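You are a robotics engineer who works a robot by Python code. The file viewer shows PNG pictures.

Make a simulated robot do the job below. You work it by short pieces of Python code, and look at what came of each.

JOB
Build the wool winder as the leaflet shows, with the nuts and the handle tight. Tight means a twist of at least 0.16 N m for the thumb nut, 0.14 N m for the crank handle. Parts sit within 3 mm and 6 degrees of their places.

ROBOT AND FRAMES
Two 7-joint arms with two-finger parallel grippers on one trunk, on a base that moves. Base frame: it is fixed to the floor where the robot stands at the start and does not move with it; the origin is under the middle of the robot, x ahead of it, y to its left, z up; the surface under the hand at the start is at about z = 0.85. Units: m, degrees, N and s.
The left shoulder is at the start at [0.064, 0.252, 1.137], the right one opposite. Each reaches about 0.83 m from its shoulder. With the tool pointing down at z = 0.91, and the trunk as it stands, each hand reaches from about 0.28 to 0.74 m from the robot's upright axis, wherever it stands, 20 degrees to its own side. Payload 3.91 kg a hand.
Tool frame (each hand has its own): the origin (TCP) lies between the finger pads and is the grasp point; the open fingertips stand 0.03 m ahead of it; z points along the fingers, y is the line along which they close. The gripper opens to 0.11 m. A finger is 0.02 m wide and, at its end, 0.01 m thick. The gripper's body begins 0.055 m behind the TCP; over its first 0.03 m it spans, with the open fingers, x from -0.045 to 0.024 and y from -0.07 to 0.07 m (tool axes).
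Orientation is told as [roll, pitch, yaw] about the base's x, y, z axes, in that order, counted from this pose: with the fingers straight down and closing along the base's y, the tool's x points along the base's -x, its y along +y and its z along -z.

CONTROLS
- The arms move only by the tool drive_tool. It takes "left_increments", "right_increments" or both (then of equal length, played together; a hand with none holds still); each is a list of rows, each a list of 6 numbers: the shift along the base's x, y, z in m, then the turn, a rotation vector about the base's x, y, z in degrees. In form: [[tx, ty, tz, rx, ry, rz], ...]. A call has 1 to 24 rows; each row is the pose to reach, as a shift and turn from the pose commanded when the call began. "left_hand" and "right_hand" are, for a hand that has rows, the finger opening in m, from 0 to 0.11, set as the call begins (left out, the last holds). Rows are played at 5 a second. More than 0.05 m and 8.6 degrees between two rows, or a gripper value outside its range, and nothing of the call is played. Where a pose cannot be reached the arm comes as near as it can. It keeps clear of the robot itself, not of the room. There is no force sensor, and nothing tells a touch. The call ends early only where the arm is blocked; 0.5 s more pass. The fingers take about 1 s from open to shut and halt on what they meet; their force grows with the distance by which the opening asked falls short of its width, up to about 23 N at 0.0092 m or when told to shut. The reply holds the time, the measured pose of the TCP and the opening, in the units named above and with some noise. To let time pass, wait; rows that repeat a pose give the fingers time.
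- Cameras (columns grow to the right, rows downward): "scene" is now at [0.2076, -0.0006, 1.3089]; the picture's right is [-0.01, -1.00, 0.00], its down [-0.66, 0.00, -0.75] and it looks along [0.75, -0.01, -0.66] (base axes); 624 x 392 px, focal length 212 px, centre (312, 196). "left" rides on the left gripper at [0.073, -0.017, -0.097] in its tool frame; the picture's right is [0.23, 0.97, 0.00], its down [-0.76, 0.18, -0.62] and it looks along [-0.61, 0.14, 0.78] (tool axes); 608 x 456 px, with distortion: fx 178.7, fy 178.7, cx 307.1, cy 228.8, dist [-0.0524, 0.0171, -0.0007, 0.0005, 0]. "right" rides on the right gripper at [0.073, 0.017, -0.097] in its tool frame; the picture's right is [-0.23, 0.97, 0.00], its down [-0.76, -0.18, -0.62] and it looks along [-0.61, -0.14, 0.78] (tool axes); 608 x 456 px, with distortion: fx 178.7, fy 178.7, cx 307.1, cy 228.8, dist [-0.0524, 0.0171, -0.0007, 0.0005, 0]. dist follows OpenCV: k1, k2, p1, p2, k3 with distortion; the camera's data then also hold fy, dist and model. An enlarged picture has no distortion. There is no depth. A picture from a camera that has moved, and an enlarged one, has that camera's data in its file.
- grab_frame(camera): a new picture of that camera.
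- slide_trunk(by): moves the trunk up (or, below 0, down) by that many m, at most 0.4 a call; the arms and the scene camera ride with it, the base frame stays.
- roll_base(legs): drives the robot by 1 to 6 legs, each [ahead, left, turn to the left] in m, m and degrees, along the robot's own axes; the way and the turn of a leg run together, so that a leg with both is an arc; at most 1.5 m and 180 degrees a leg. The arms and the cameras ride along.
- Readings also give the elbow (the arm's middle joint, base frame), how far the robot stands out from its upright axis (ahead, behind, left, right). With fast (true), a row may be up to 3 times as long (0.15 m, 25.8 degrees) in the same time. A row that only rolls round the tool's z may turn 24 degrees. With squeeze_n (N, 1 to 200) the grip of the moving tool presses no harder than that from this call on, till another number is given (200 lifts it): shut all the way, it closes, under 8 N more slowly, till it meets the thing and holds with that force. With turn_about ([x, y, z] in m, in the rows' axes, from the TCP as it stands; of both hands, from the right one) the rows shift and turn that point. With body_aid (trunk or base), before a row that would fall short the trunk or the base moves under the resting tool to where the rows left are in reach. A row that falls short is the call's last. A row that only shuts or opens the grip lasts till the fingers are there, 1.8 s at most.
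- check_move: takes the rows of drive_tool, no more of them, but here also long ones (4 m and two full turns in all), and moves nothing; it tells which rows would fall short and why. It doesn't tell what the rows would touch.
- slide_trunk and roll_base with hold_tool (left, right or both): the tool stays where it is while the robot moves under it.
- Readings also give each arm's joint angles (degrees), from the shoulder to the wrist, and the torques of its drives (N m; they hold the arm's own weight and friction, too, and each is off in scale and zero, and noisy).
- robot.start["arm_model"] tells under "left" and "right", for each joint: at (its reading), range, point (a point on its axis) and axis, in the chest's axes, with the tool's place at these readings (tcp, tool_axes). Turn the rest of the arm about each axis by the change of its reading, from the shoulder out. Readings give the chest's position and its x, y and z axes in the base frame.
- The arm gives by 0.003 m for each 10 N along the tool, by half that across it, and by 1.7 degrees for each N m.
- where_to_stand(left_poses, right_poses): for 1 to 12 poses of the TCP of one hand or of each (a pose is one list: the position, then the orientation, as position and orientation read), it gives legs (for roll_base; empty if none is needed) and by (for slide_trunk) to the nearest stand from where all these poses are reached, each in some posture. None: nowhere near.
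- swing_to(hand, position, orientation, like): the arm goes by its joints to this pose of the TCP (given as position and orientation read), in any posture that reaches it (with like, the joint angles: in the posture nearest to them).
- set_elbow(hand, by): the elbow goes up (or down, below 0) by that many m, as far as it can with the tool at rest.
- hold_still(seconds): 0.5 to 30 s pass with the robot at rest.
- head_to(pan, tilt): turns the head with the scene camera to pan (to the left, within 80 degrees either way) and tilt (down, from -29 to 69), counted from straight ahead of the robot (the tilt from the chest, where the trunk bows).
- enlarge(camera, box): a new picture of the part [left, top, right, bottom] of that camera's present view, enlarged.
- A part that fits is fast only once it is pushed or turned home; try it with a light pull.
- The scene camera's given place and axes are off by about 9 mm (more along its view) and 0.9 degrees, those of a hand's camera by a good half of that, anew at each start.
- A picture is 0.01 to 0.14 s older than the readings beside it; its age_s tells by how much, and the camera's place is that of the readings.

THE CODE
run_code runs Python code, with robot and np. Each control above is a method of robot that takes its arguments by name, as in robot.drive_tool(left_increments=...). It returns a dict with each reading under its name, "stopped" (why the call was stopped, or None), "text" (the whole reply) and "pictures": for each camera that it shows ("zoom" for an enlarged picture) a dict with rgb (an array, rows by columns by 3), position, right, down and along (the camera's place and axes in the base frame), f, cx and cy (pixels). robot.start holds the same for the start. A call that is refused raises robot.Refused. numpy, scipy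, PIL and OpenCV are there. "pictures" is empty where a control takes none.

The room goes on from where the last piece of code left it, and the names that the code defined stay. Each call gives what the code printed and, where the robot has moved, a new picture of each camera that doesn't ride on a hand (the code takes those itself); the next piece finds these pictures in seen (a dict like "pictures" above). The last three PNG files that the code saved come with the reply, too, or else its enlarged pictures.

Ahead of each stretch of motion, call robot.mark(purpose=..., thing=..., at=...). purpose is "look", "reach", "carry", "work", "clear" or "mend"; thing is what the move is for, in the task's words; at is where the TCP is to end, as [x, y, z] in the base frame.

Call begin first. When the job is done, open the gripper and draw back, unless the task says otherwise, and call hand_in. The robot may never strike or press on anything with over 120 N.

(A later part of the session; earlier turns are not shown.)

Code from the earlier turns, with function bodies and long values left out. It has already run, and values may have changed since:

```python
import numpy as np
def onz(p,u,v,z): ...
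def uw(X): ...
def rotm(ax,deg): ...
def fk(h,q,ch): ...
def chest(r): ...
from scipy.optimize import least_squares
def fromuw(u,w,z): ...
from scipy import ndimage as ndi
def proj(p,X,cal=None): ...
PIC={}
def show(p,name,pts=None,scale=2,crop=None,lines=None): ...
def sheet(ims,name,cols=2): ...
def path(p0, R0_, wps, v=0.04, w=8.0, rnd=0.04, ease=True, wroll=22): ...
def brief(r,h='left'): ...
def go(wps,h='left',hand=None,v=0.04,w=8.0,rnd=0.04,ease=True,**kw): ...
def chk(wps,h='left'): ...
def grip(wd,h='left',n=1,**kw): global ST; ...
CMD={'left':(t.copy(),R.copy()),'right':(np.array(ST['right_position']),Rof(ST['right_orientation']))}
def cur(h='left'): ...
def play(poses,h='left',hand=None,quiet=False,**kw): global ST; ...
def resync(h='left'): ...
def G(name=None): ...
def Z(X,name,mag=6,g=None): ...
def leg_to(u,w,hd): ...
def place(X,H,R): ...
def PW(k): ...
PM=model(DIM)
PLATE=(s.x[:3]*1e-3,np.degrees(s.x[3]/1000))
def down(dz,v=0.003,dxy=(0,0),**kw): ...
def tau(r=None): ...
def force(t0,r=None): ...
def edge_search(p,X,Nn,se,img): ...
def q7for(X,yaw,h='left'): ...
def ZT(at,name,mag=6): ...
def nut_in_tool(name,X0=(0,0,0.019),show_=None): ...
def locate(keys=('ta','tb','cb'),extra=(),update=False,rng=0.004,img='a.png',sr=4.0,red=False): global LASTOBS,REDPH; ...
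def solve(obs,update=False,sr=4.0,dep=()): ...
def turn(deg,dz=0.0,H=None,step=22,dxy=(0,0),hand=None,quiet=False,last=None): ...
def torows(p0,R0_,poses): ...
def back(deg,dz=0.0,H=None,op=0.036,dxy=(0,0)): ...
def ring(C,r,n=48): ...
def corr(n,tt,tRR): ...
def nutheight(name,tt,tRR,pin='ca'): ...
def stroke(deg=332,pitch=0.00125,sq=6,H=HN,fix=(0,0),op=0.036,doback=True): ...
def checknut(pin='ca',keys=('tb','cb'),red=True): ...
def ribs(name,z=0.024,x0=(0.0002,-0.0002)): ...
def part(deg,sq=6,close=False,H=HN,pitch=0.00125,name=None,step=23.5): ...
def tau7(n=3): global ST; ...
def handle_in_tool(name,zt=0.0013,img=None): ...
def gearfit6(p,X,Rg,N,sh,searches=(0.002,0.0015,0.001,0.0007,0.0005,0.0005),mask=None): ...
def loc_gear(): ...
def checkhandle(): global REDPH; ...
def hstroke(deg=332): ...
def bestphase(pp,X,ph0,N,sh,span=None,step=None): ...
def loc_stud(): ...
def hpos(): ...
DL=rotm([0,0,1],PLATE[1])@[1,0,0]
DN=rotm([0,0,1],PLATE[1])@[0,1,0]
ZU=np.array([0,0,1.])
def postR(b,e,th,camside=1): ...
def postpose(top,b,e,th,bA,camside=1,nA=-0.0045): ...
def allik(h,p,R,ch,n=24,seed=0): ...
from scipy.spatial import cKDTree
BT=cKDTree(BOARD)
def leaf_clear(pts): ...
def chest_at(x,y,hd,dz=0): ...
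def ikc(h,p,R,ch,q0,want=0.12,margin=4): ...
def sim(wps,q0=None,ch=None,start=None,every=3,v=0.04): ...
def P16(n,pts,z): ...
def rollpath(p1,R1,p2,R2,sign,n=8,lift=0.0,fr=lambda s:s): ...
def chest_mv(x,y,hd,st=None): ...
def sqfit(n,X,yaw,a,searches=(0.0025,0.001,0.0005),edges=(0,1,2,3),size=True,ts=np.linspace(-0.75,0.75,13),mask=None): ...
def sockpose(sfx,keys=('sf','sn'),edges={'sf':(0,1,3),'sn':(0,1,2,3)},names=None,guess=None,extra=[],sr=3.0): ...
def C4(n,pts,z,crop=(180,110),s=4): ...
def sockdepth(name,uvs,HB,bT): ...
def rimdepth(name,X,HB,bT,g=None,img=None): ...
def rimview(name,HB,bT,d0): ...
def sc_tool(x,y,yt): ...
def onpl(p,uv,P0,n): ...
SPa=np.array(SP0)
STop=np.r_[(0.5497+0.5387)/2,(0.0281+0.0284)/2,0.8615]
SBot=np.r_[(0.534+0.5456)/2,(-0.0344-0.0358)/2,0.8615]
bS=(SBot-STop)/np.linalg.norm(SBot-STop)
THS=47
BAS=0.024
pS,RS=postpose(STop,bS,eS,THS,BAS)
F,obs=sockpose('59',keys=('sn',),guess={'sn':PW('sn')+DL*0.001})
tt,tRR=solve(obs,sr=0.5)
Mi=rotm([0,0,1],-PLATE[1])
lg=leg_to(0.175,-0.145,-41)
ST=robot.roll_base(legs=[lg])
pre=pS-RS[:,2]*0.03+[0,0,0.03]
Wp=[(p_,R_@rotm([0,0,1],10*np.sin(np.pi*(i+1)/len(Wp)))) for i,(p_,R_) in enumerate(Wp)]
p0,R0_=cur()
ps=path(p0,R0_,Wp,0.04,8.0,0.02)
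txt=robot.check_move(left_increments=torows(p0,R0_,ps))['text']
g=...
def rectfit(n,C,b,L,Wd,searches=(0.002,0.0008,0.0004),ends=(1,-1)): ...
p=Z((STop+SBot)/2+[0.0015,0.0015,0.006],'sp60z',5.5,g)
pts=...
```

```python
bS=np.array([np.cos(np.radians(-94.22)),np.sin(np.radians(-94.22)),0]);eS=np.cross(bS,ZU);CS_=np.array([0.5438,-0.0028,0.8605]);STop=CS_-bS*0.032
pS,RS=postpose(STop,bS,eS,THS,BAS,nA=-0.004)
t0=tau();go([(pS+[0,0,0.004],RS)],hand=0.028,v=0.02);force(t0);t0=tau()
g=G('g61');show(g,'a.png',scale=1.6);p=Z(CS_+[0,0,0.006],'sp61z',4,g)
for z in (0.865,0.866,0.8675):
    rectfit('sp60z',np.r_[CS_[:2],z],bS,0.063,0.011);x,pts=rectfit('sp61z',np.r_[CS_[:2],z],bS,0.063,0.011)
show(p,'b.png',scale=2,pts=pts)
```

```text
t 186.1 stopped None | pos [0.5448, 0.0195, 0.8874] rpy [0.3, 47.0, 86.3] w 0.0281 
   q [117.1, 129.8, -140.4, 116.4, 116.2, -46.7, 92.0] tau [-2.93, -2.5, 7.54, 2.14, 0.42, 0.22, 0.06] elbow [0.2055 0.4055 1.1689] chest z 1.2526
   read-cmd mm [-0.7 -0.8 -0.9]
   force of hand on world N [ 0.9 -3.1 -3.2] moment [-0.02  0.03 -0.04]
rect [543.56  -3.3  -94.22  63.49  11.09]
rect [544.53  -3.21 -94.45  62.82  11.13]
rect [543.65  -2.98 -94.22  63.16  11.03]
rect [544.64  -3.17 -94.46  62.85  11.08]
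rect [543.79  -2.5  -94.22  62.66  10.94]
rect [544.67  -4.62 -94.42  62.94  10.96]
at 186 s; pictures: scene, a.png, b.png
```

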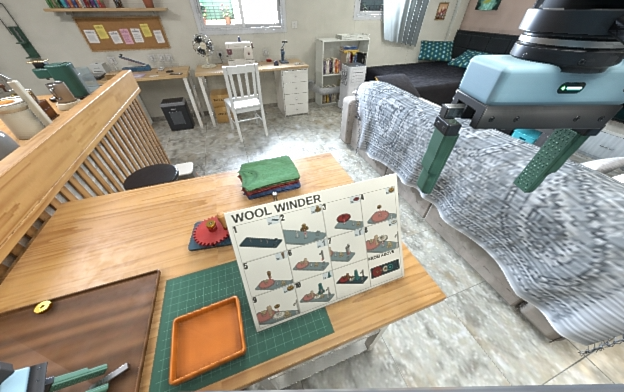

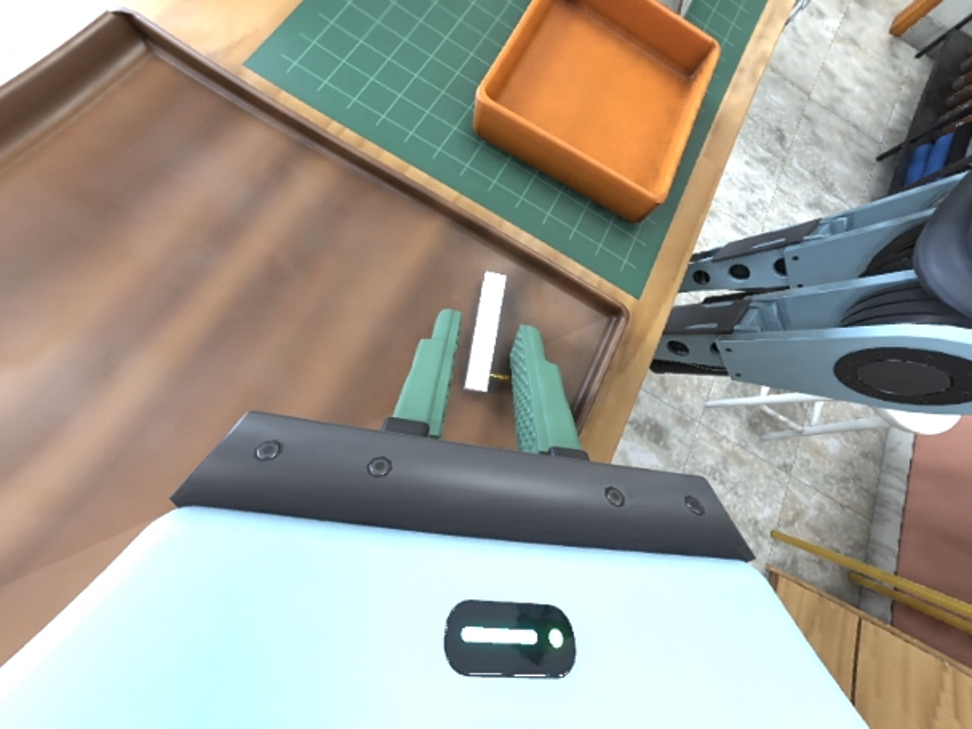

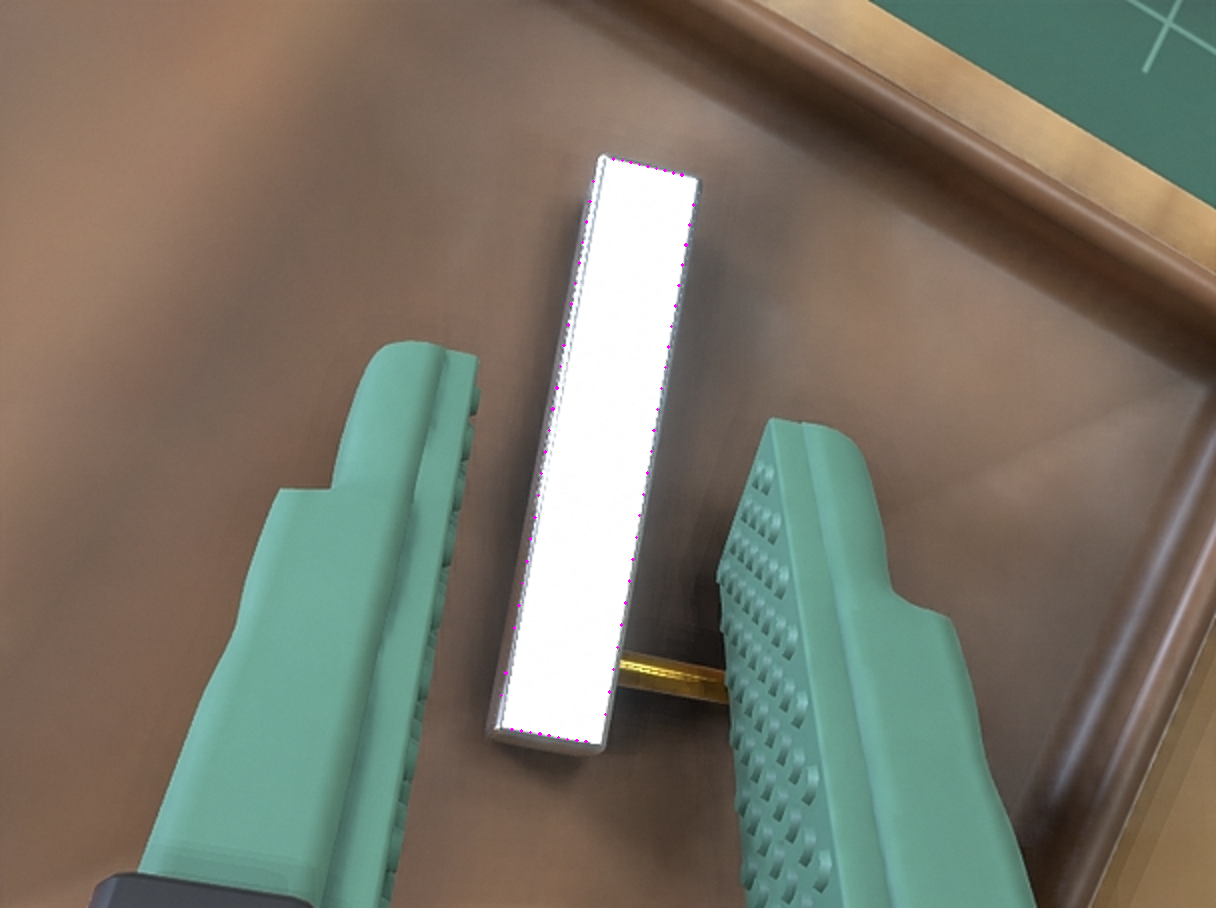

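```python
CS_=np.array([0.5448,-0.0046,0.8615]);bS=np.array([np.cos(np.radians(-94.42)),np.sin(np.radians(-94.42)),0]);eS=np.cross(bS,ZU);STop=CS_-bS*0.032
pS,RS=postpose(STop,bS,eS,THS,0.0235,nA=-0.004);print((pS-cur()[0])*1000)
go([(pS,RS)],v=0.004,ease=False);force(t0)
p=Z(CS_+[0,0,0.006],'sp62z',4);x,pts=rectfit('sp62z',CS_+[0,0,0.006],bS,0.063,0.011)
grip(0.0);force(t0)
p=Z(CS_+[0,0,0.006],'sp63z',4);show(p,'b.png',scale=2);p['cmd']=cur()
```

```text
[ 1.119  -1.3076 -3.    ]
t 186.7 stopped None | pos [0.5476, 0.0187, 0.885] rpy [0.3, 47.0, 85.7] w 0.0281 
   q [117.9, 129.1, -141.2, 115.7, 116.3, -46.7, 91.6] tau [-2.19, -2.37, 7.81, 2.07, 0.47, 0.2, 0.03] elbow [0.2113 0.4026 1.1651] chest z 1.2526
   read-cmd mm [ 1.  -0.3 -0.3]
   force of hand on world N [0.8 0.2 0.5] moment [-0.07  0.07 -0.12]
rect [544.25  -4.07 -94.06  62.86  10.91]
t 187.5 stopped None | pos [0.5475, 0.0188, 0.885] rpy [0.3, 47.0, 85.7] w 0.0111 
   q [117.9, 129.1, -141.2, 115.7, 116.3, -46.7, 91.6] tau [-2.09, -2.5, 7.74, 1.99, 0.44, 0.1, 0.03] elbow [0.2084 0.4076 1.1679] chest z 1.2526
   force of hand on world N [1.1 0.2 0.2] moment [-0.06  0.17 -0.23]
at 188 s; pictures: scene, b.png
```

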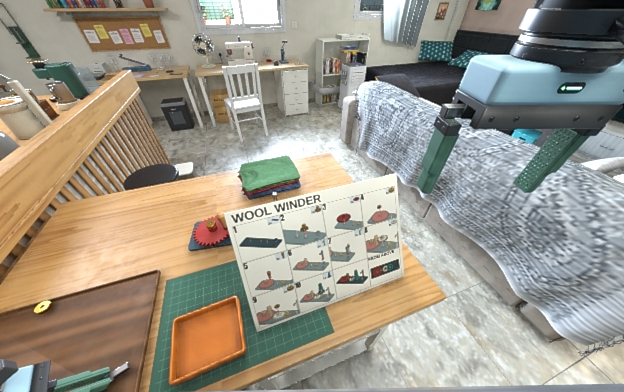

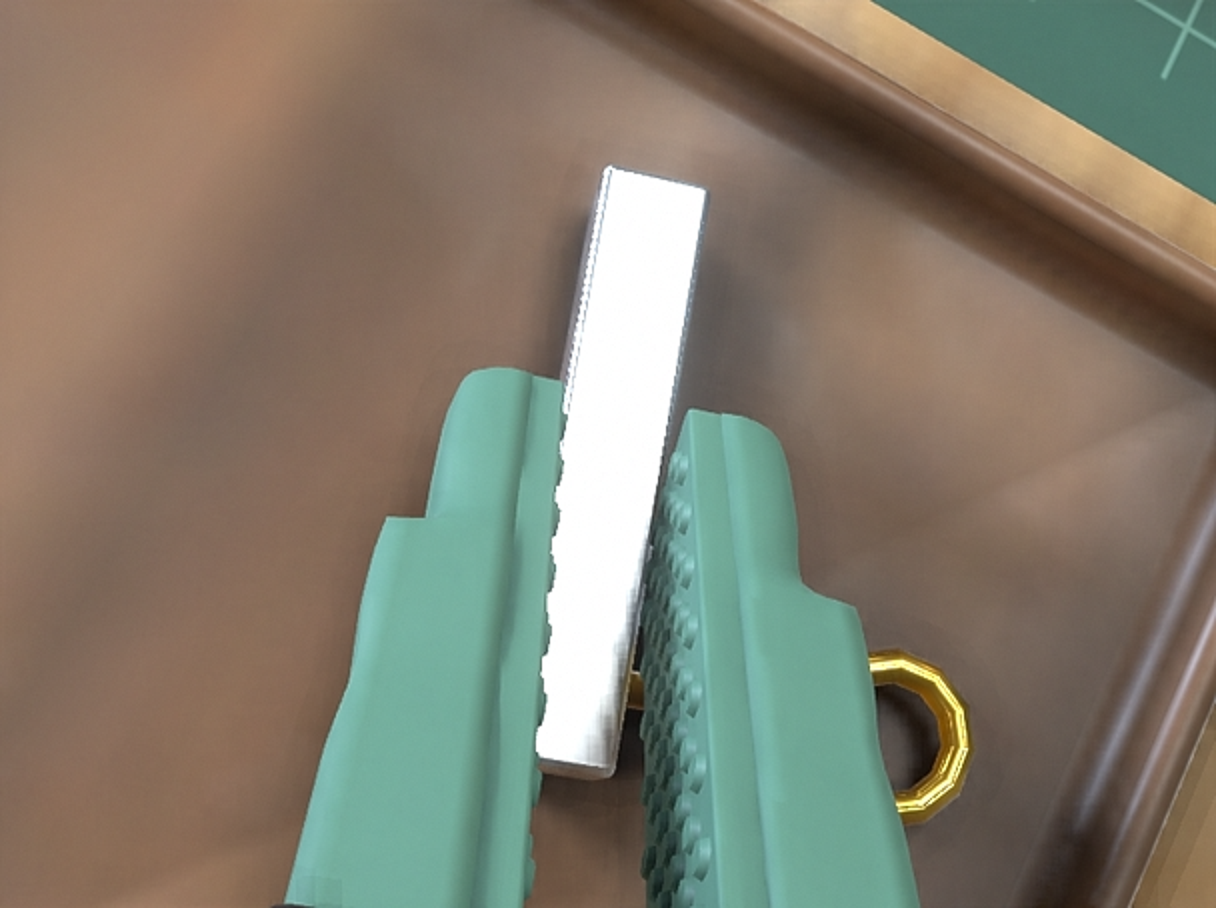

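```python
pg,Rg_=cur();bS2=np.array([np.cos(np.radians(-94.1)),np.sin(np.radians(-94.1)),0])
HB=Rg_.T@(np.array([0.5441,-0.00407,0.8615])+bS2*0.032-pg);print(HB);HB[1]=0;bT=Rg_.T@bS;print(bT)
ZT([0,0,0.02],'sp63t',3)
def boxpts(x,y,z,n=4): return np.array(np.meshgrid(np.linspace(*x,n),np.linspace(*y,n*2),np.linspace(*z,n))).reshape(3,-1).T
def handpts(op):
    h=op/2;c=np.linspace(0,2*np.pi,16)
    return np.concatenate([boxpts((-0.024,0.024),(-0.07,0.07),(-0.11,-0.055),6),boxpts((-0.045,-0.02),(-0.025,0.025),(-0.12,-0.066)),boxpts((0.07,0.103),(-0.034,0),(-0.143,-0.095)),
      boxpts((-0.01,0.01),(h,h+0.011),(0.003,0.03)),boxpts((-0.01,0.01),(-h-0.011,-h),(0.003,0.03)),boxpts((-0.011,0.011),(h,h+0.016),(-0.055,0.003),8),boxpts((-0.011,0.011),(-h-0.016,-h),(-0.055,0.003),8)]+[np.c_[0.043*np.cos(c),0.043*np.sin(c),0*c+z] for z in (-0.115,-0.14,-0.165)])
def cylpts(C,r,z0,z1,n=24):
    c=np.linspace(0,2*np.pi,n);return np.concatenate([np.c_[C[0]+rr*np.cos(c),C[1]+rr*np.sin(c),0*c+z] for z in np.linspace(z0,z1,max(2,int((z1-z0)/0.003))) for rr in (r,r/2)])
def plpts(P): return np.array([PW(x) for x in P])
c_=np.linspace(0,2*np.pi,30)
OB={'longpost':plpts(boxpts((0.21,0.222),(0.0297,0.0417),(0.06,0.102),8)),'ring':plpts(np.r_[np.c_[0*c_+0.216,0.002+0.0105*np.cos(c_),0.091+0.0105*np.sin(c_)],np.c_[0*c_+0.216,np.linspace(0.012,0.03,30),0*c_+0.092]]),'handle':cylpts(PW('cs'),0.013,0.88,0.949),'pinb':cylpts(PW('cb'),0.005,0.87,0.907),'pinion':cylpts(PW('cc'),0.012,0.88,0.901),'leaf':BT.data,'prop':np.array([fromuw(0.664-0.06*s,-0.212,0.858+0.17*s) for s in np.linspace(0,1,40)])}
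OT={k:cKDTree(v) for k,v in OB.items()}
def clear(ps,op,extra=None):
    Hp=handpts(op) if extra is None else np.r_[handpts(op),extra]
    return {k:round(min(T.query(p_+Hp@R_.T)[0].min() for p_,R_ in ps)*1000) for k,T in OT.items()}
RN_=postR(-ZU,DN,THS);SN=PW('sn');pA=place(SN+[0,0,0.010],HB,RN_);print(pA,RN_@bT)
pg1=pg+[0,0,0.05];V1=fromuw(0.78,0.02,1.04);V2=pA+[0,0,0.075]+DN*0.008
Wp=[(pg1,Rg_)]+rollpath(pg1,Rg_,V1,RN_,1,lift=0.035)+[(V2,RN_),(pA+[0,0,0.04],RN_),(pA,RN_)]
postP=np.array([HB-bT*d for d in np.linspace(0,0.064,12)]+[HB-bT*0.055+[0,y,0] for y in np.linspace(0,0.046,8)])
ps=path(pg,Rg_,Wp,0.04,8.0,0.03);print(len(ps),clear(ps,0.012,postP));print('final',clear([(pA-[0,0,0.033],RN_)],0.012),clear([(pA-[0,0,0.031],RN_)],0.022))
sim(Wp);chk(Wp)
```

```text
[0.0202 0.0006 0.0565]
[0.682  0.     0.7314]
[ 0.6201 -0.495   0.9505] [-0. -0. -1.]
swing 19.14075034874752 roll 199.00030873033708
36 {'longpost': 31, 'ring': 6, 'handle': 35, 'pinb': 54, 'pinion': 66, 'leaf': 56, 'prop': 70}
final {'longpost': 9, 'ring': 11, 'handle': 24, 'pinb': 35, 'pinion': 40, 'leaf': 94, 'prop': 59} {'longpost': 11, 'ring': 8, 'handle': 24, 'pinb': 36, 'pinion': 42, 'leaf': 93, 'prop': 59}
0 [0.509 0.204 0.925] [ 114.  131. -133.  121.  116.  -50.   96.] 0.0 elbow [0.2   0.405 1.183] wrist [0.472 0.337 1.054] leaf 0.35
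3 [0.539 0.184 0.959] [ 117.  126. -128.  123.  114.  -54.   84.] 0.0 elbow [0.228 0.41  1.18 ] wrist [0.509 0.317 1.091] leaf 0.329
6 [0.572 0.161 0.984] [ 123.  120. -128.  122.  113.  -57.   69.] 0.0 elbow [0.271 0.414 1.177] wrist [0.55  0.294 1.117] leaf 0.304
9 [0.606 0.138 1.004] [ 129.  112. -131.  119.  114.  -58.   50.] 0.0 elbow [0.32  0.413 1.183] wrist [0.591 0.271 1.139] leaf 0.279
12 [0.64  0.115 1.02 ] [ 134.  102. -135.  114.  118.  -57.   28.] 0.0 elbow [0.372 0.406 1.203] wrist [0.633 0.248 1.156] leaf 0.256
15 [0.673 0.092 1.031] [ 136.   91. -139.  108.  127.  -54.    1.] 0.0 elbow [0.423 0.39  1.238] wrist [0.674 0.224 1.168] leaf 0.235
18 [0.707 0.07  1.038] [ 130.   80. -137.  101.  136.  -53.  -28.] 0.0 elbow [0.47  0.362 1.268] wrist [0.715 0.2   1.175] leaf 0.218
21 [0.741 0.047 1.04 ] [ 123.   71. -131.   92.  143.  -55.  -56.] 0.0 elbow [0.509 0.33  1.279] wrist [0.757 0.176 1.178] leaf 0.209
24 [0.772 0.021 1.04 ] [ 115.   64. -124.   82.  146.  -59.  -82.] 0.0 elbow [0.542 0.294 1.276] wrist [0.796 0.149 1.179] leaf 0.203
27 [ 0.773 -0.084  1.034] [ 112.   51. -122.   81.  147.  -50.  -79.] 0.0 elbow [0.579 0.234 1.28 ] wrist [0.798 0.043 1.173] leaf 0.126
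30 [ 0.764 -0.203  1.028] [ 110.   36. -121.   76.  149.  -43.  -71.] 0.0 elbow [0.608 0.148 1.279] wrist [ 0.789 -0.075  1.167] leaf 0.084
33 [ 0.752 -0.253  0.95 ] [  99.   27. -119.   68.  149.  -37.  -74.] 0.0 elbow [0.614 0.096 1.228] wrist [ 0.777 -0.126  1.089] leaf 0.06
every row is in reach
at 188 s; pictures: scene, 704_zoom.png
```

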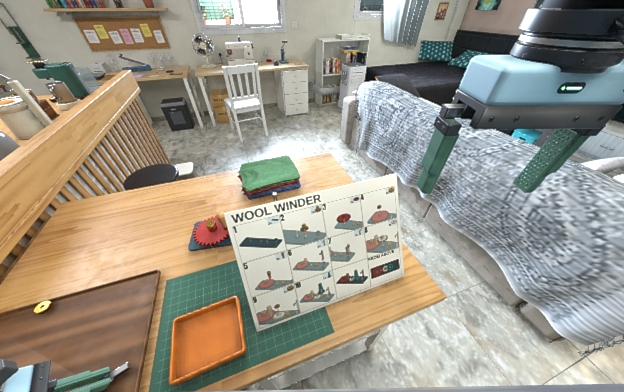

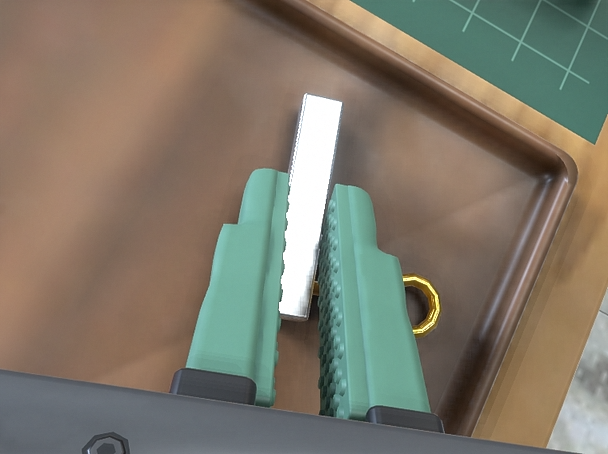

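```python
robot.mark(purpose='carry',thing='short yarn guide post',at=(pA-[0,0,0.031]).tolist())
V2=pA+[0,0,0.062]
Wp=[(pg1,Rg_)]+rollpath(pg1,Rg_,V1,RN_,1,lift=0.035)+[(V2+DN*0.01-DL*0.06+[0,0,0.02],RN_),(V2,RN_)]
ps=path(pg,Rg_,Wp,0.04,8.0,0.03);print(len(ps),clear(ps,0.012,postP))
play(ps)
pts=fk('left',ST['left_joint angles'],chest(ST))[2];print(uw(pts[3]),leaf_clear(pts))
g=G('g64');show(g,'a.png',scale=1.6,pts=proj(g,np.array([PW(k) for k in PM])))
p=Z(PW('sn'),'sn64',6,g);Z(PW('sf'),'sf64',6,g);Z(PW('tc'),'tc64',6,g);Z(PW('tb'),'tb64',6,g);Z(PW('cb'),'cb64',6,g)
sheet([show(n,None,scale=1.3,pts=proj(PIC[n],np.array([PW(k) for k in PM]))) for n in ('sn64','sf64','tc64','tb64')],'b.png')
p=ZT([0,0,0.02],'sp64t',3);show(p,'c.png',scale=1)
```

```text
swing 19.14075034874752 roll 199.00030873033708
35 {'longpost': 50, 'ring': 26, 'handle': 50, 'pinb': 82, 'pinion': 80, 'leaf': 51, 'prop': 90}
t 195.4 stopped None | pos [0.6202, -0.4942, 1.0124] rpy [0.1, -43.1, -120.6] w 0.011 
   q [103.3, 31.2, -112.7, 74.3, 138.3, -41.3, -62.1] tau [19.67, 0.16, 10.53, -1.14, 0.47, 0.47, -0.02] elbow [0.6148 0.1179 1.2513] chest z 1.2521
   read-cmd mm [ 0.1  0.8 -0.1]
[0.6136 0.1182 1.2515] 0.0736102140264623
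at 195 s; pictures: scene, a.png, b.png, c.png
```

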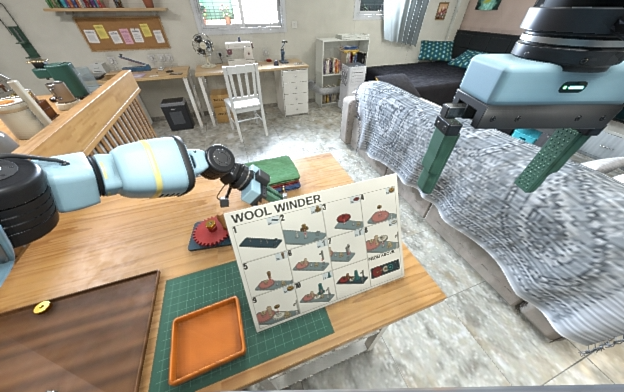

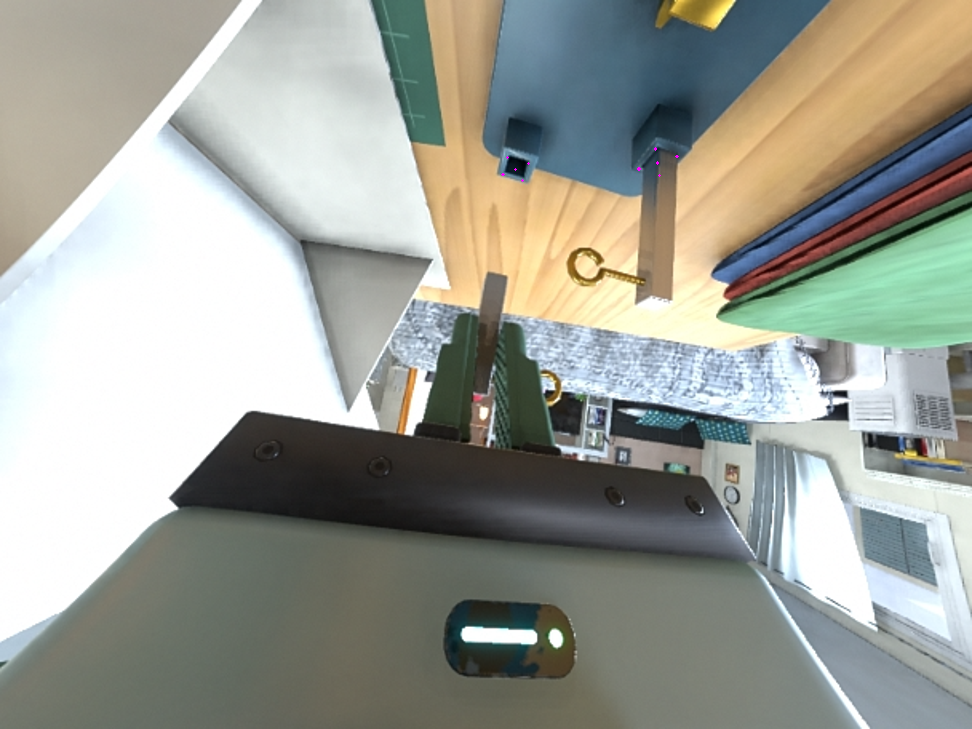

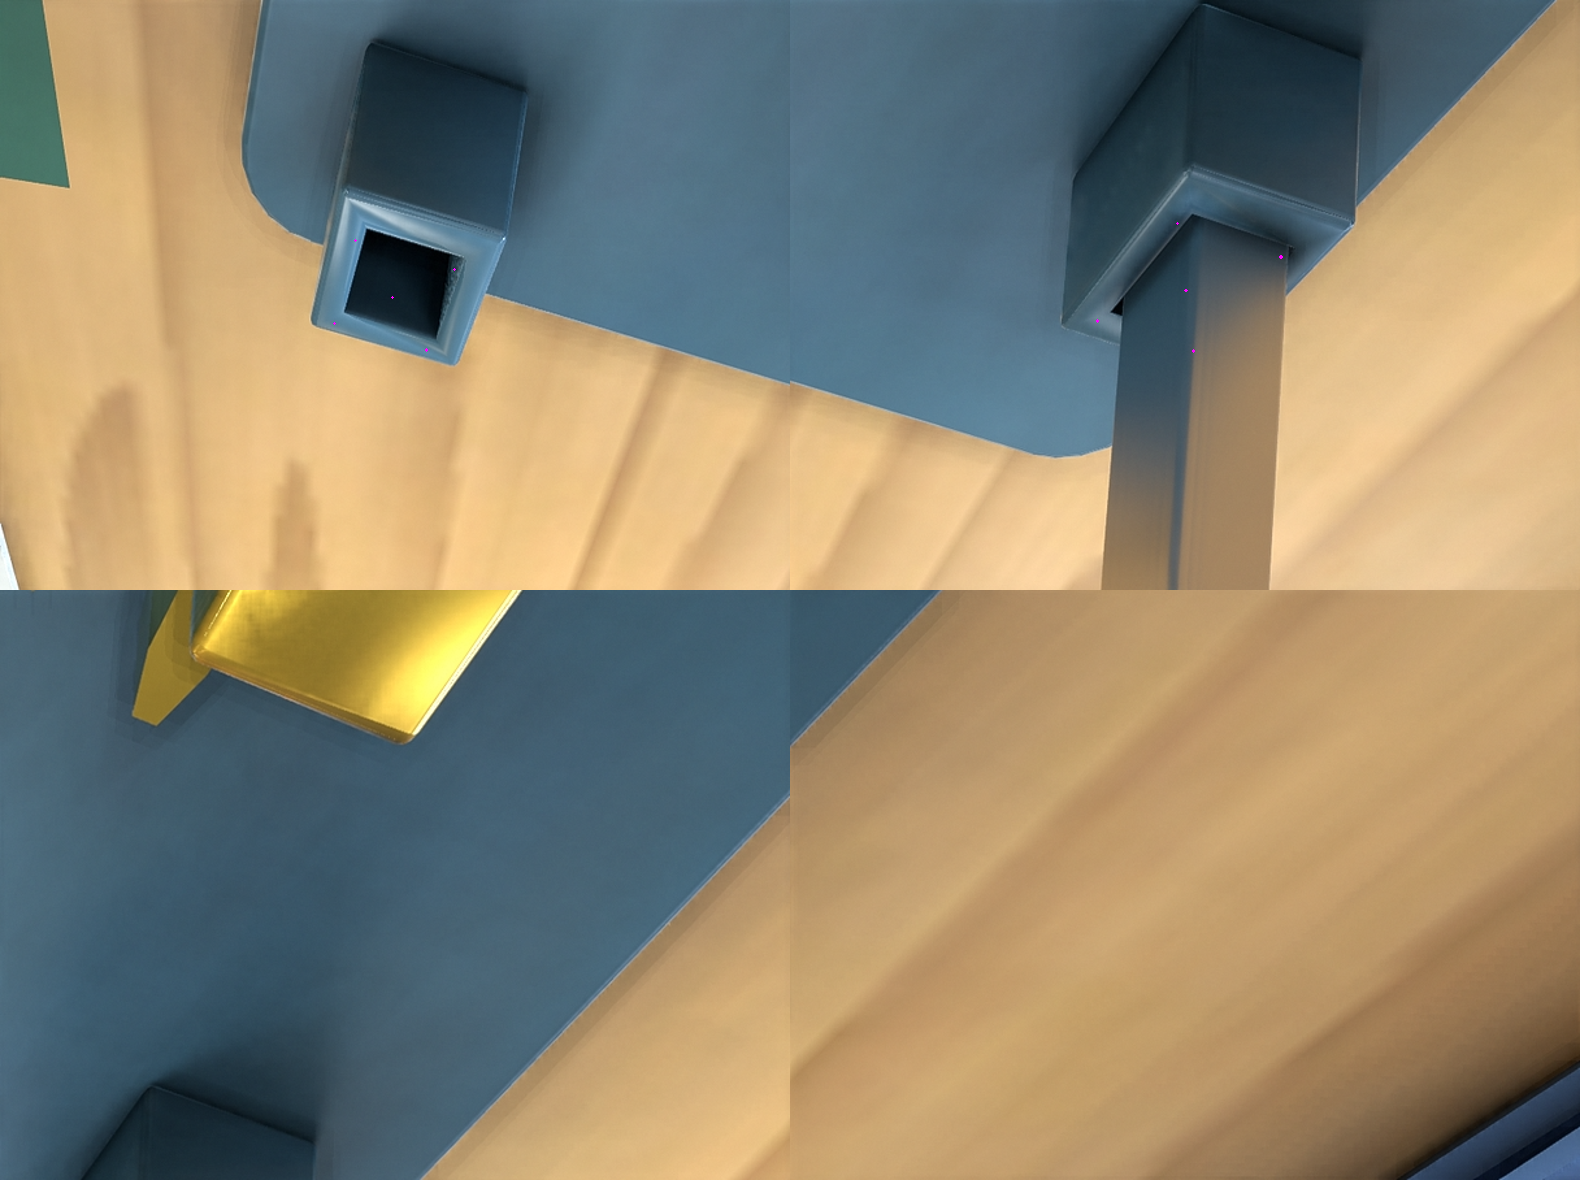

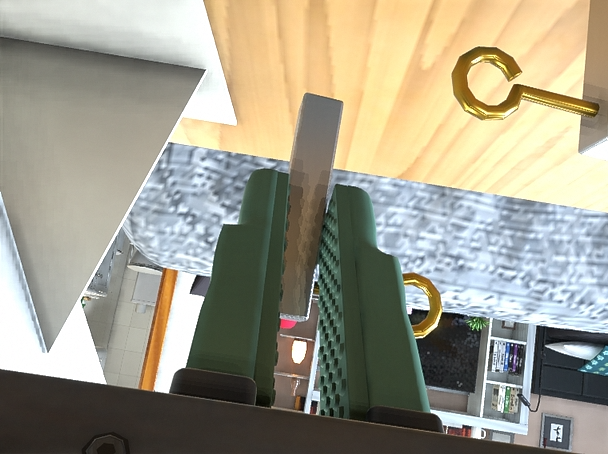

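```python
for k in ('sn','sf'):
    for i,(sx,sy) in enumerate(((1,-1),(-1,-1),(-1,1),(1,1))): PM[k+str(i)]=PM[k]+np.array([sx,sy,0])*0.00628
f13=lambda x,y:((x+.5)/1.3-.5,(y+.5)/1.3-.5)
obs=[('sn64','sn1',*f13(366,229)),('sn64','sn2',*f13(465,259)),('sn64','sn3',*f13(437,338)),('sn64','sn0',*f13(345,312)),('sf64','sf1',*f13(403,213)),('sf64','sf2',*f13(503,247)),('sf64','sf0',*f13(320,311))]
tt,tRR=solve(obs,sr=3.0)
off=tt-cur()[0];SNc=PW('sn')-off;print(SNc)
CMD['left']=(tt,tRR)
pA=place(PW('sn')+[0,0,0.008],HB,RN_);ps=path(*cur(),[(pA+[0,0,0.03],RN_),(pA,RN_)],0.02,8,0.02);print(clear(ps,0.012,postP))
play(ps);pts=fk('left',ST['left_joint angles'],chest(ST))[2];print(uw(pts[3]),leaf_clear(pts))
g=G('g65');show(g,'a.png',scale=1.6)
Z(PW('sn')+[0,0,0.002],'sn65',6,g);Z(PW('sf'),'sf65',6,g);sheet([show(n,None,scale=4,crop=(190,130,420,330)) for n in ('sn65','sf65')],'b.png')
```

```text
seen-cmd mm [-1.02 -0.07  1.21] deg [-0.03  0.12  0.12] res [0.11, 0.08, 0.13, 0.04, 0.14, 0.05, 0.1]
[ 0.6089 -0.5153  0.8841]
{'longpost': 31, 'ring': 6, 'handle': 34, 'pinb': 53, 'pinion': 64, 'leaf': 52, 'prop': 69}
t 196.8 stopped None | pos [0.6218, -0.4952, 0.9474] rpy [0.0, -43.0, -121.3] w 0.011 
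   q [95.5, 28.8, -111.5, 68.1, 139.0, -39.7, -69.0] tau [20.23, 0.31, 10.09, -0.4, 0.42, 0.42, 0.05] elbow [0.6133 0.104  1.207 ] chest z 1.2509
   read-cmd mm [ 1.7 -0.2 -1.1]
[0.6139 0.1039 1.2083] 0.06114713297417078
at 197 s; pictures: scene, a.png, b.png
```

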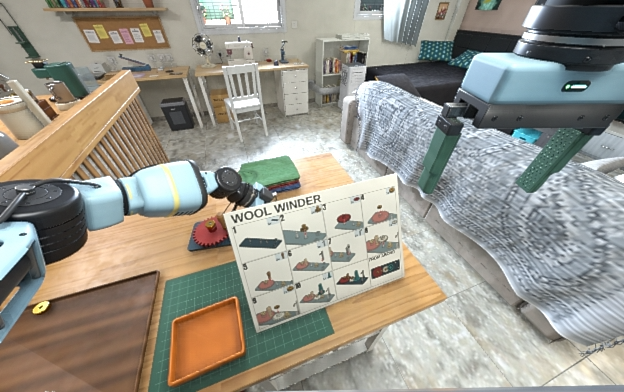

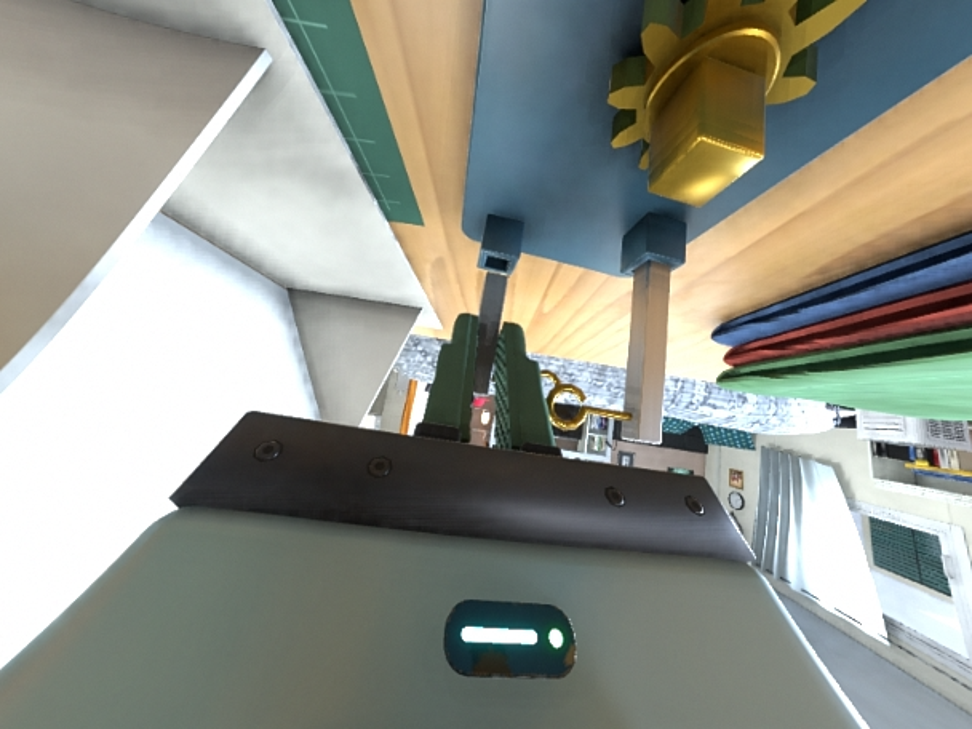

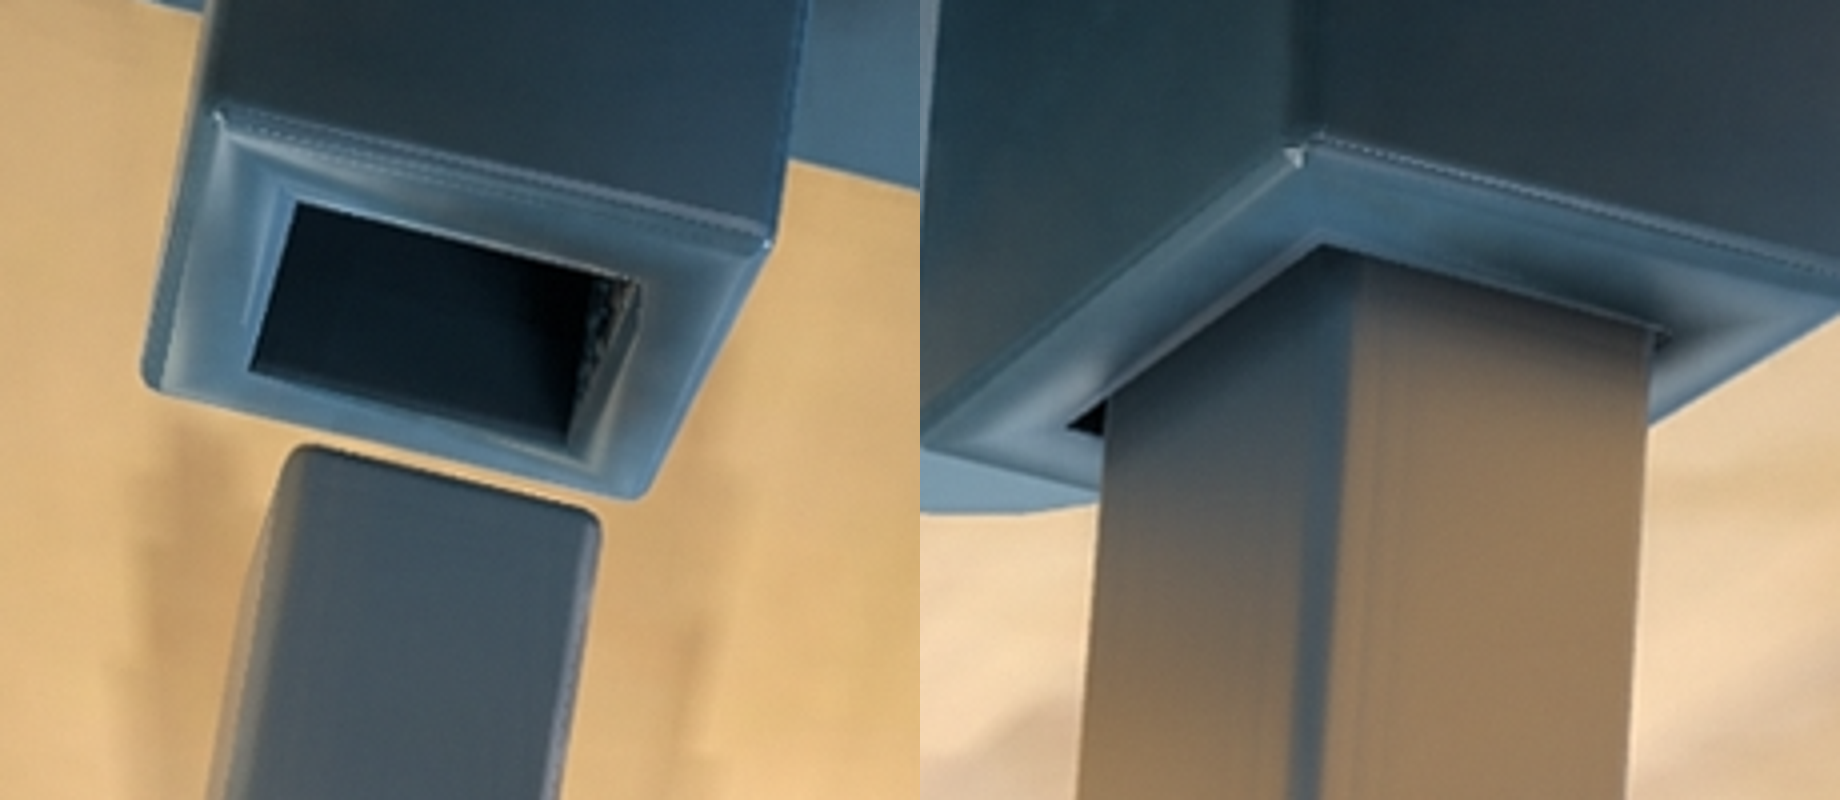

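```python
f4=lambda x,y,c=(190,130):((x+.5)/4-.5+c[0],(y+.5)/4-.5+c[1])
obs=[('sn65','sn1',*f4(296,201)),('sn65','sn2',*f4(637,283)),('sn65','sn3',*f4(568,446)),('sn65','sn0',*f4(248,368)),('sf65','sf1',*f4(402,243)),('sf65','sf2',*f4(755,336)),('sf65','sf0',*f4(145,428))]
tt,tRR=solve(obs,sr=2.0)
PIC['sn65c']=corr('sn65',tt,tRR);SN=PW('sn')
sk=C4('sn65c',[(296,201),(637,283),(568,446),(248,368)],SN[2],crop=(190,130));print([round(np.linalg.norm(sk[i]-sk[i-1])*1000,2) for i in range(4)],sk.mean(0)-SN)
for dz in (0.007,0.0075,0.008,0.0085,0.009):
    c=C4('sn65c',[(292,439),(606,513)],SN[2]+dz,crop=(190,130));m=c.mean(0)+DL*0.00585
    print(dz,'w',(np.linalg.norm(c[0]-c[1])*1000).round(2),'yaw',np.degrees(np.arctan2(*(c[1]-c[0])[1::-1])).round(1),'off DL,DN',((m-sk.mean(0))@DL*1000).round(2),((m-sk.mean(0))@DN*1000).round(2),'in tool',(tRR.T@(m-tt)).round(4))
print(HB)
p=Z(PW('tc'),'tc65',3,g);show(corr('tc65',tt,tRR),'a.png',scale=2,pts=proj(corr('tc65',tt,tRR),np.array([PW([0.153+sx*0.0085,sy*0.0085,0.034]) for sx in (1,-1) for sy in (1,-1)])))
```

```text
seen-cmd mm [ 0.29 -1.49  0.13] deg [-0.   -0.03 -0.08] res [0.06, 0.02, 0.19, 0.08, 0.06, 0.11, 0.09]
[np.float64(12.36), np.float64(12.6), np.float64(12.58), np.float64(12.81)] [ 0. -0.  0.]
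0.007 w 11.81 yaw -31.3 off DL,DN 3.31 1.12 in tool [0.0194 0.0001 0.0589]
0.0075 w 11.73 yaw -31.3 off DL,DN 2.36 1.02 in tool [0.0197 0.     0.0578]
0.008 w 11.65 yaw -31.3 off DL,DN 1.4 0.91 in tool [ 0.0201 -0.0001  0.0568]
0.0085 w 11.57 yaw -31.3 off DL,DN 0.44 0.81 in tool [ 0.0205 -0.0002  0.0558]
0.009 w 11.49 yaw -31.3 off DL,DN -0.51 0.71 in tool [ 0.0208 -0.0003  0.0548]
[0.0202 0.     0.0565]
at 197 s; pictures: a.png
```

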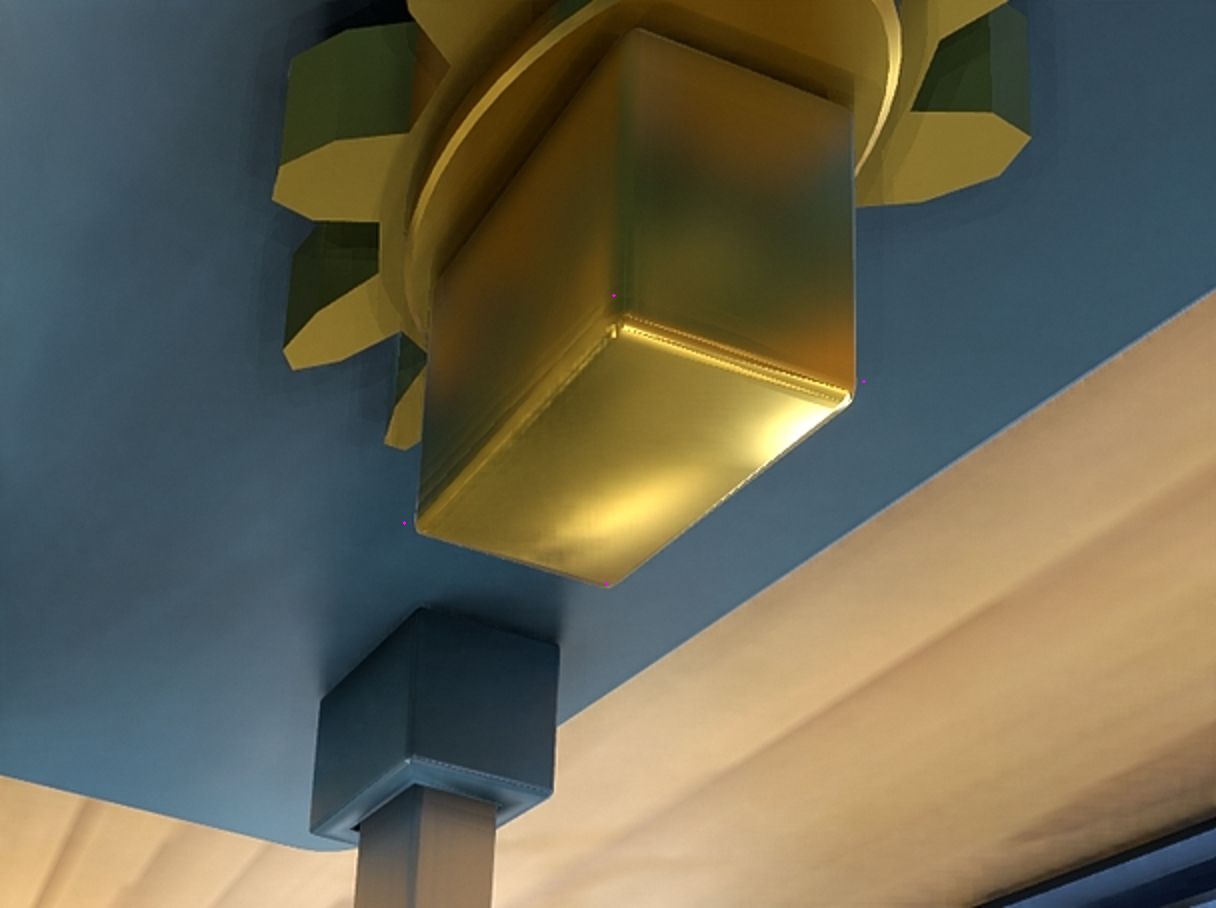

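```python
pc,Rc_=cur()
play([(pc-DL*0.0007-DN*0.0007-[0,0,0.003],Rc_),(pc-DL*0.00095-DN*0.0009-[0,0,0.0064],Rc_)]);t0=tau()
g=G();Z(PW('sn')+[0,0,0.001],'sn66',6,g);Z(PW('sf'),'sf66',6,g);sheet([show(n,None,scale=4,crop=(190,130,420,330)) for n in ('sn66','sf66')],'b.png')
```

```text
t 197.6 stopped None | pos [0.6213, -0.4943, 0.9411] rpy [0.0, -42.9, -121.1] w 0.011 
   q [94.7, 28.7, -111.2, 67.8, 138.8, -39.5, -69.4] tau [19.82, 1.08, 9.71, -0.38, 0.33, 0.6, -0.02] elbow [0.6128 0.1039 1.205 ] chest z 1.2509
   read-cmd mm [ 1.5 -0.6 -1. ]
at 198 s; pictures: scene, b.png
```

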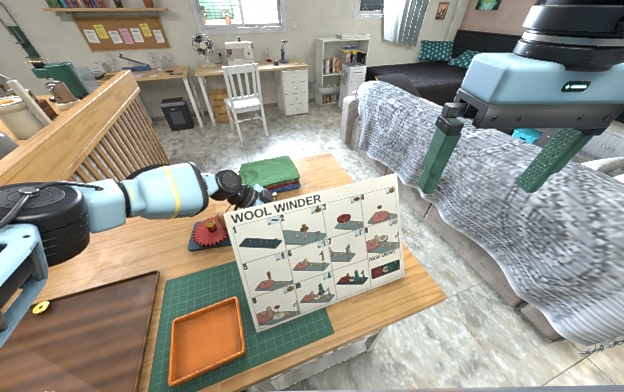

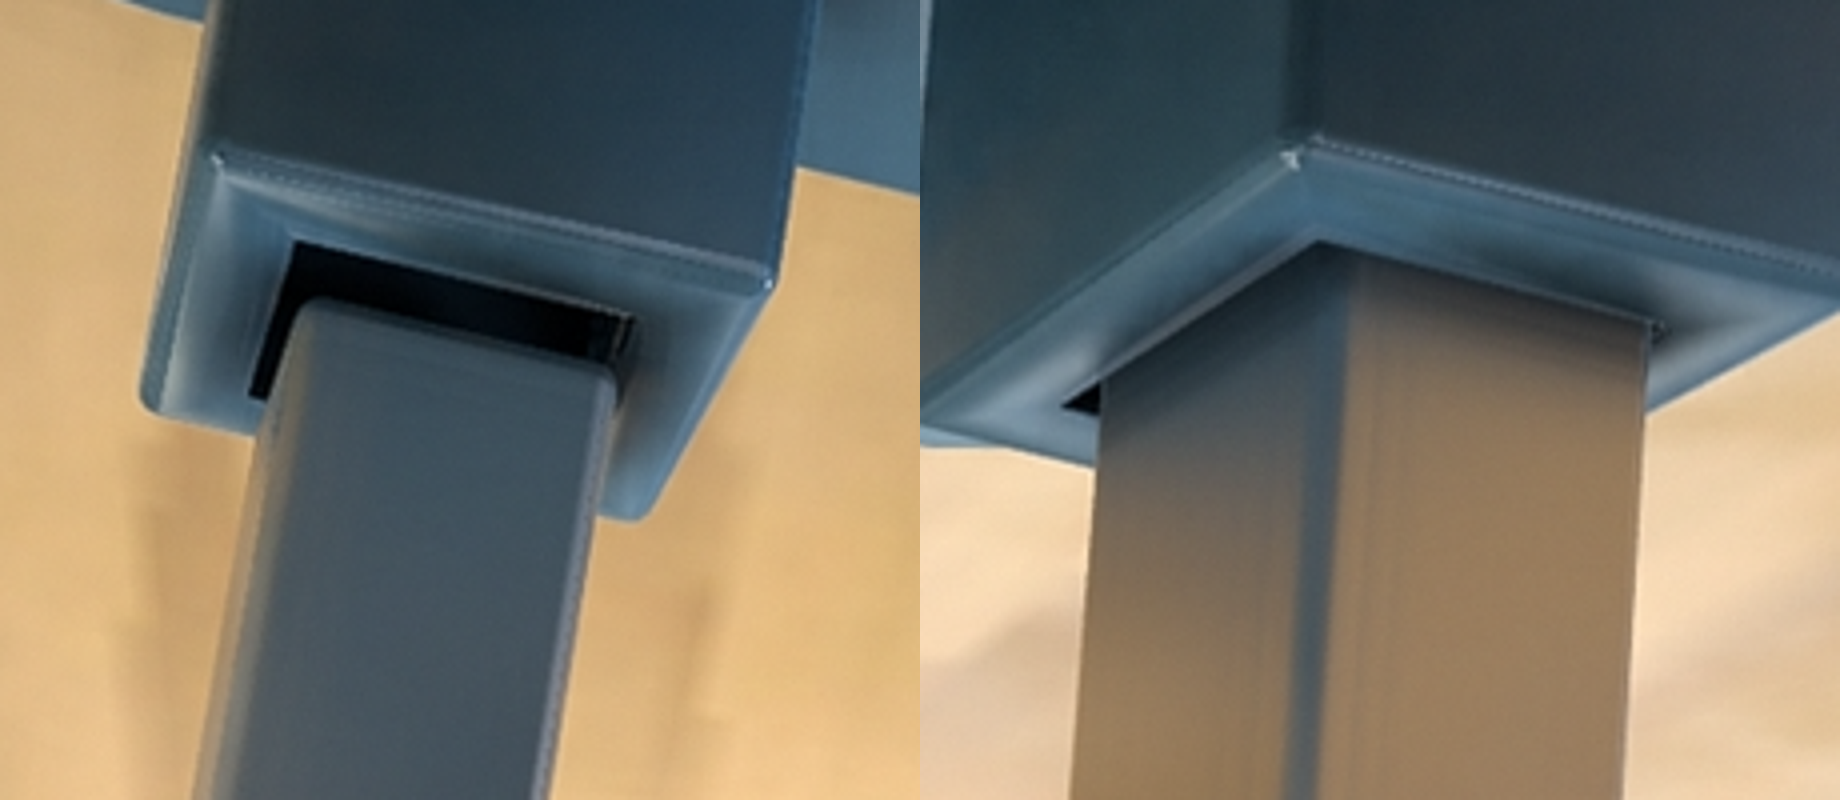

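```python
obs=[('sn66','sn1',*f4(295,239)),('sn66','sn2',*f4(637,320)),('sn66','sn0',*f4(248,395)),('sf66','sf1',*f4(397,240)),('sf66','sf2',*f4(753,331)),('sf66','sf0',*f4(141,407))]
tt,tRR=solve(obs,sr=2.0)
PIC['sn66c']=corr('sn66',tt,tRR)
for dz in (0.001,0.0015,0.002,0.0025):
    c=C4('sn66c',[(305,292),(621,367)],SN[2]+dz,crop=(190,130));m=c.mean(0)+DL*0.00585
    print(dz,'w',(np.linalg.norm(c[0]-c[1])*1000).round(2),'off DL,DN',((m-SN)@DL*1000).round(2),((m-SN)@DN*1000).round(2),'in tool',(tRR.T@(m-tt)).round(4))
```

```text
seen-cmd mm [ 0.27 -2.04 -0.16] deg [-0.    0.02 -0.04] res [0.01, 0.03, 0.05, 0.07, 0.13, 0.05]
0.001 w 11.73 off DL,DN 1.3 0.36 in tool [0.0201 0.     0.0573]
0.0015 w 11.65 off DL,DN 0.34 0.26 in tool [ 0.0204 -0.0001  0.0563]
0.002 w 11.57 off DL,DN -0.61 0.16 in tool [ 0.0208 -0.0002  0.0553]
0.0025 w 11.49 off DL,DN -1.57 0.05 in tool [ 0.0211 -0.0003  0.0542]
at 198 s; pictures: none, as the robot has not moved
```

```python
down(0.004,v=0.003,dxy=tuple(-DN[:2]*0.0002-DL[:2]*0.0001));force(t0)
g=G();Z(PW('sn')+[0,0,0.001],'sn67',6,g);Z(PW('sf'),'sf67',6,g);sheet([show(n,None,scale=4,crop=(190,130,420,330)) for n in ('sn67','sf67')],'b.png')
```

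```text
t 198.3 stopped None | pos [0.6212, -0.4938, 0.9354] rpy [0.0, -42.9, -121.1] w 0.011 
   q [94.1, 28.6, -110.9, 67.3, 138.7, -39.5, -69.8] tau [20.37, 0.54, 9.81, -0.48, 0.35, 0.57, 0.04] elbow [0.6144 0.1022 1.203 ] chest z 1.2509
   read-cmd mm [ 1.5 -0.3 -2.7]
   force of hand on world N [ 0.1 -1.   0.5] moment [ 0.23  0.   -0.04]
at 198 s; pictures: scene, b.png
```

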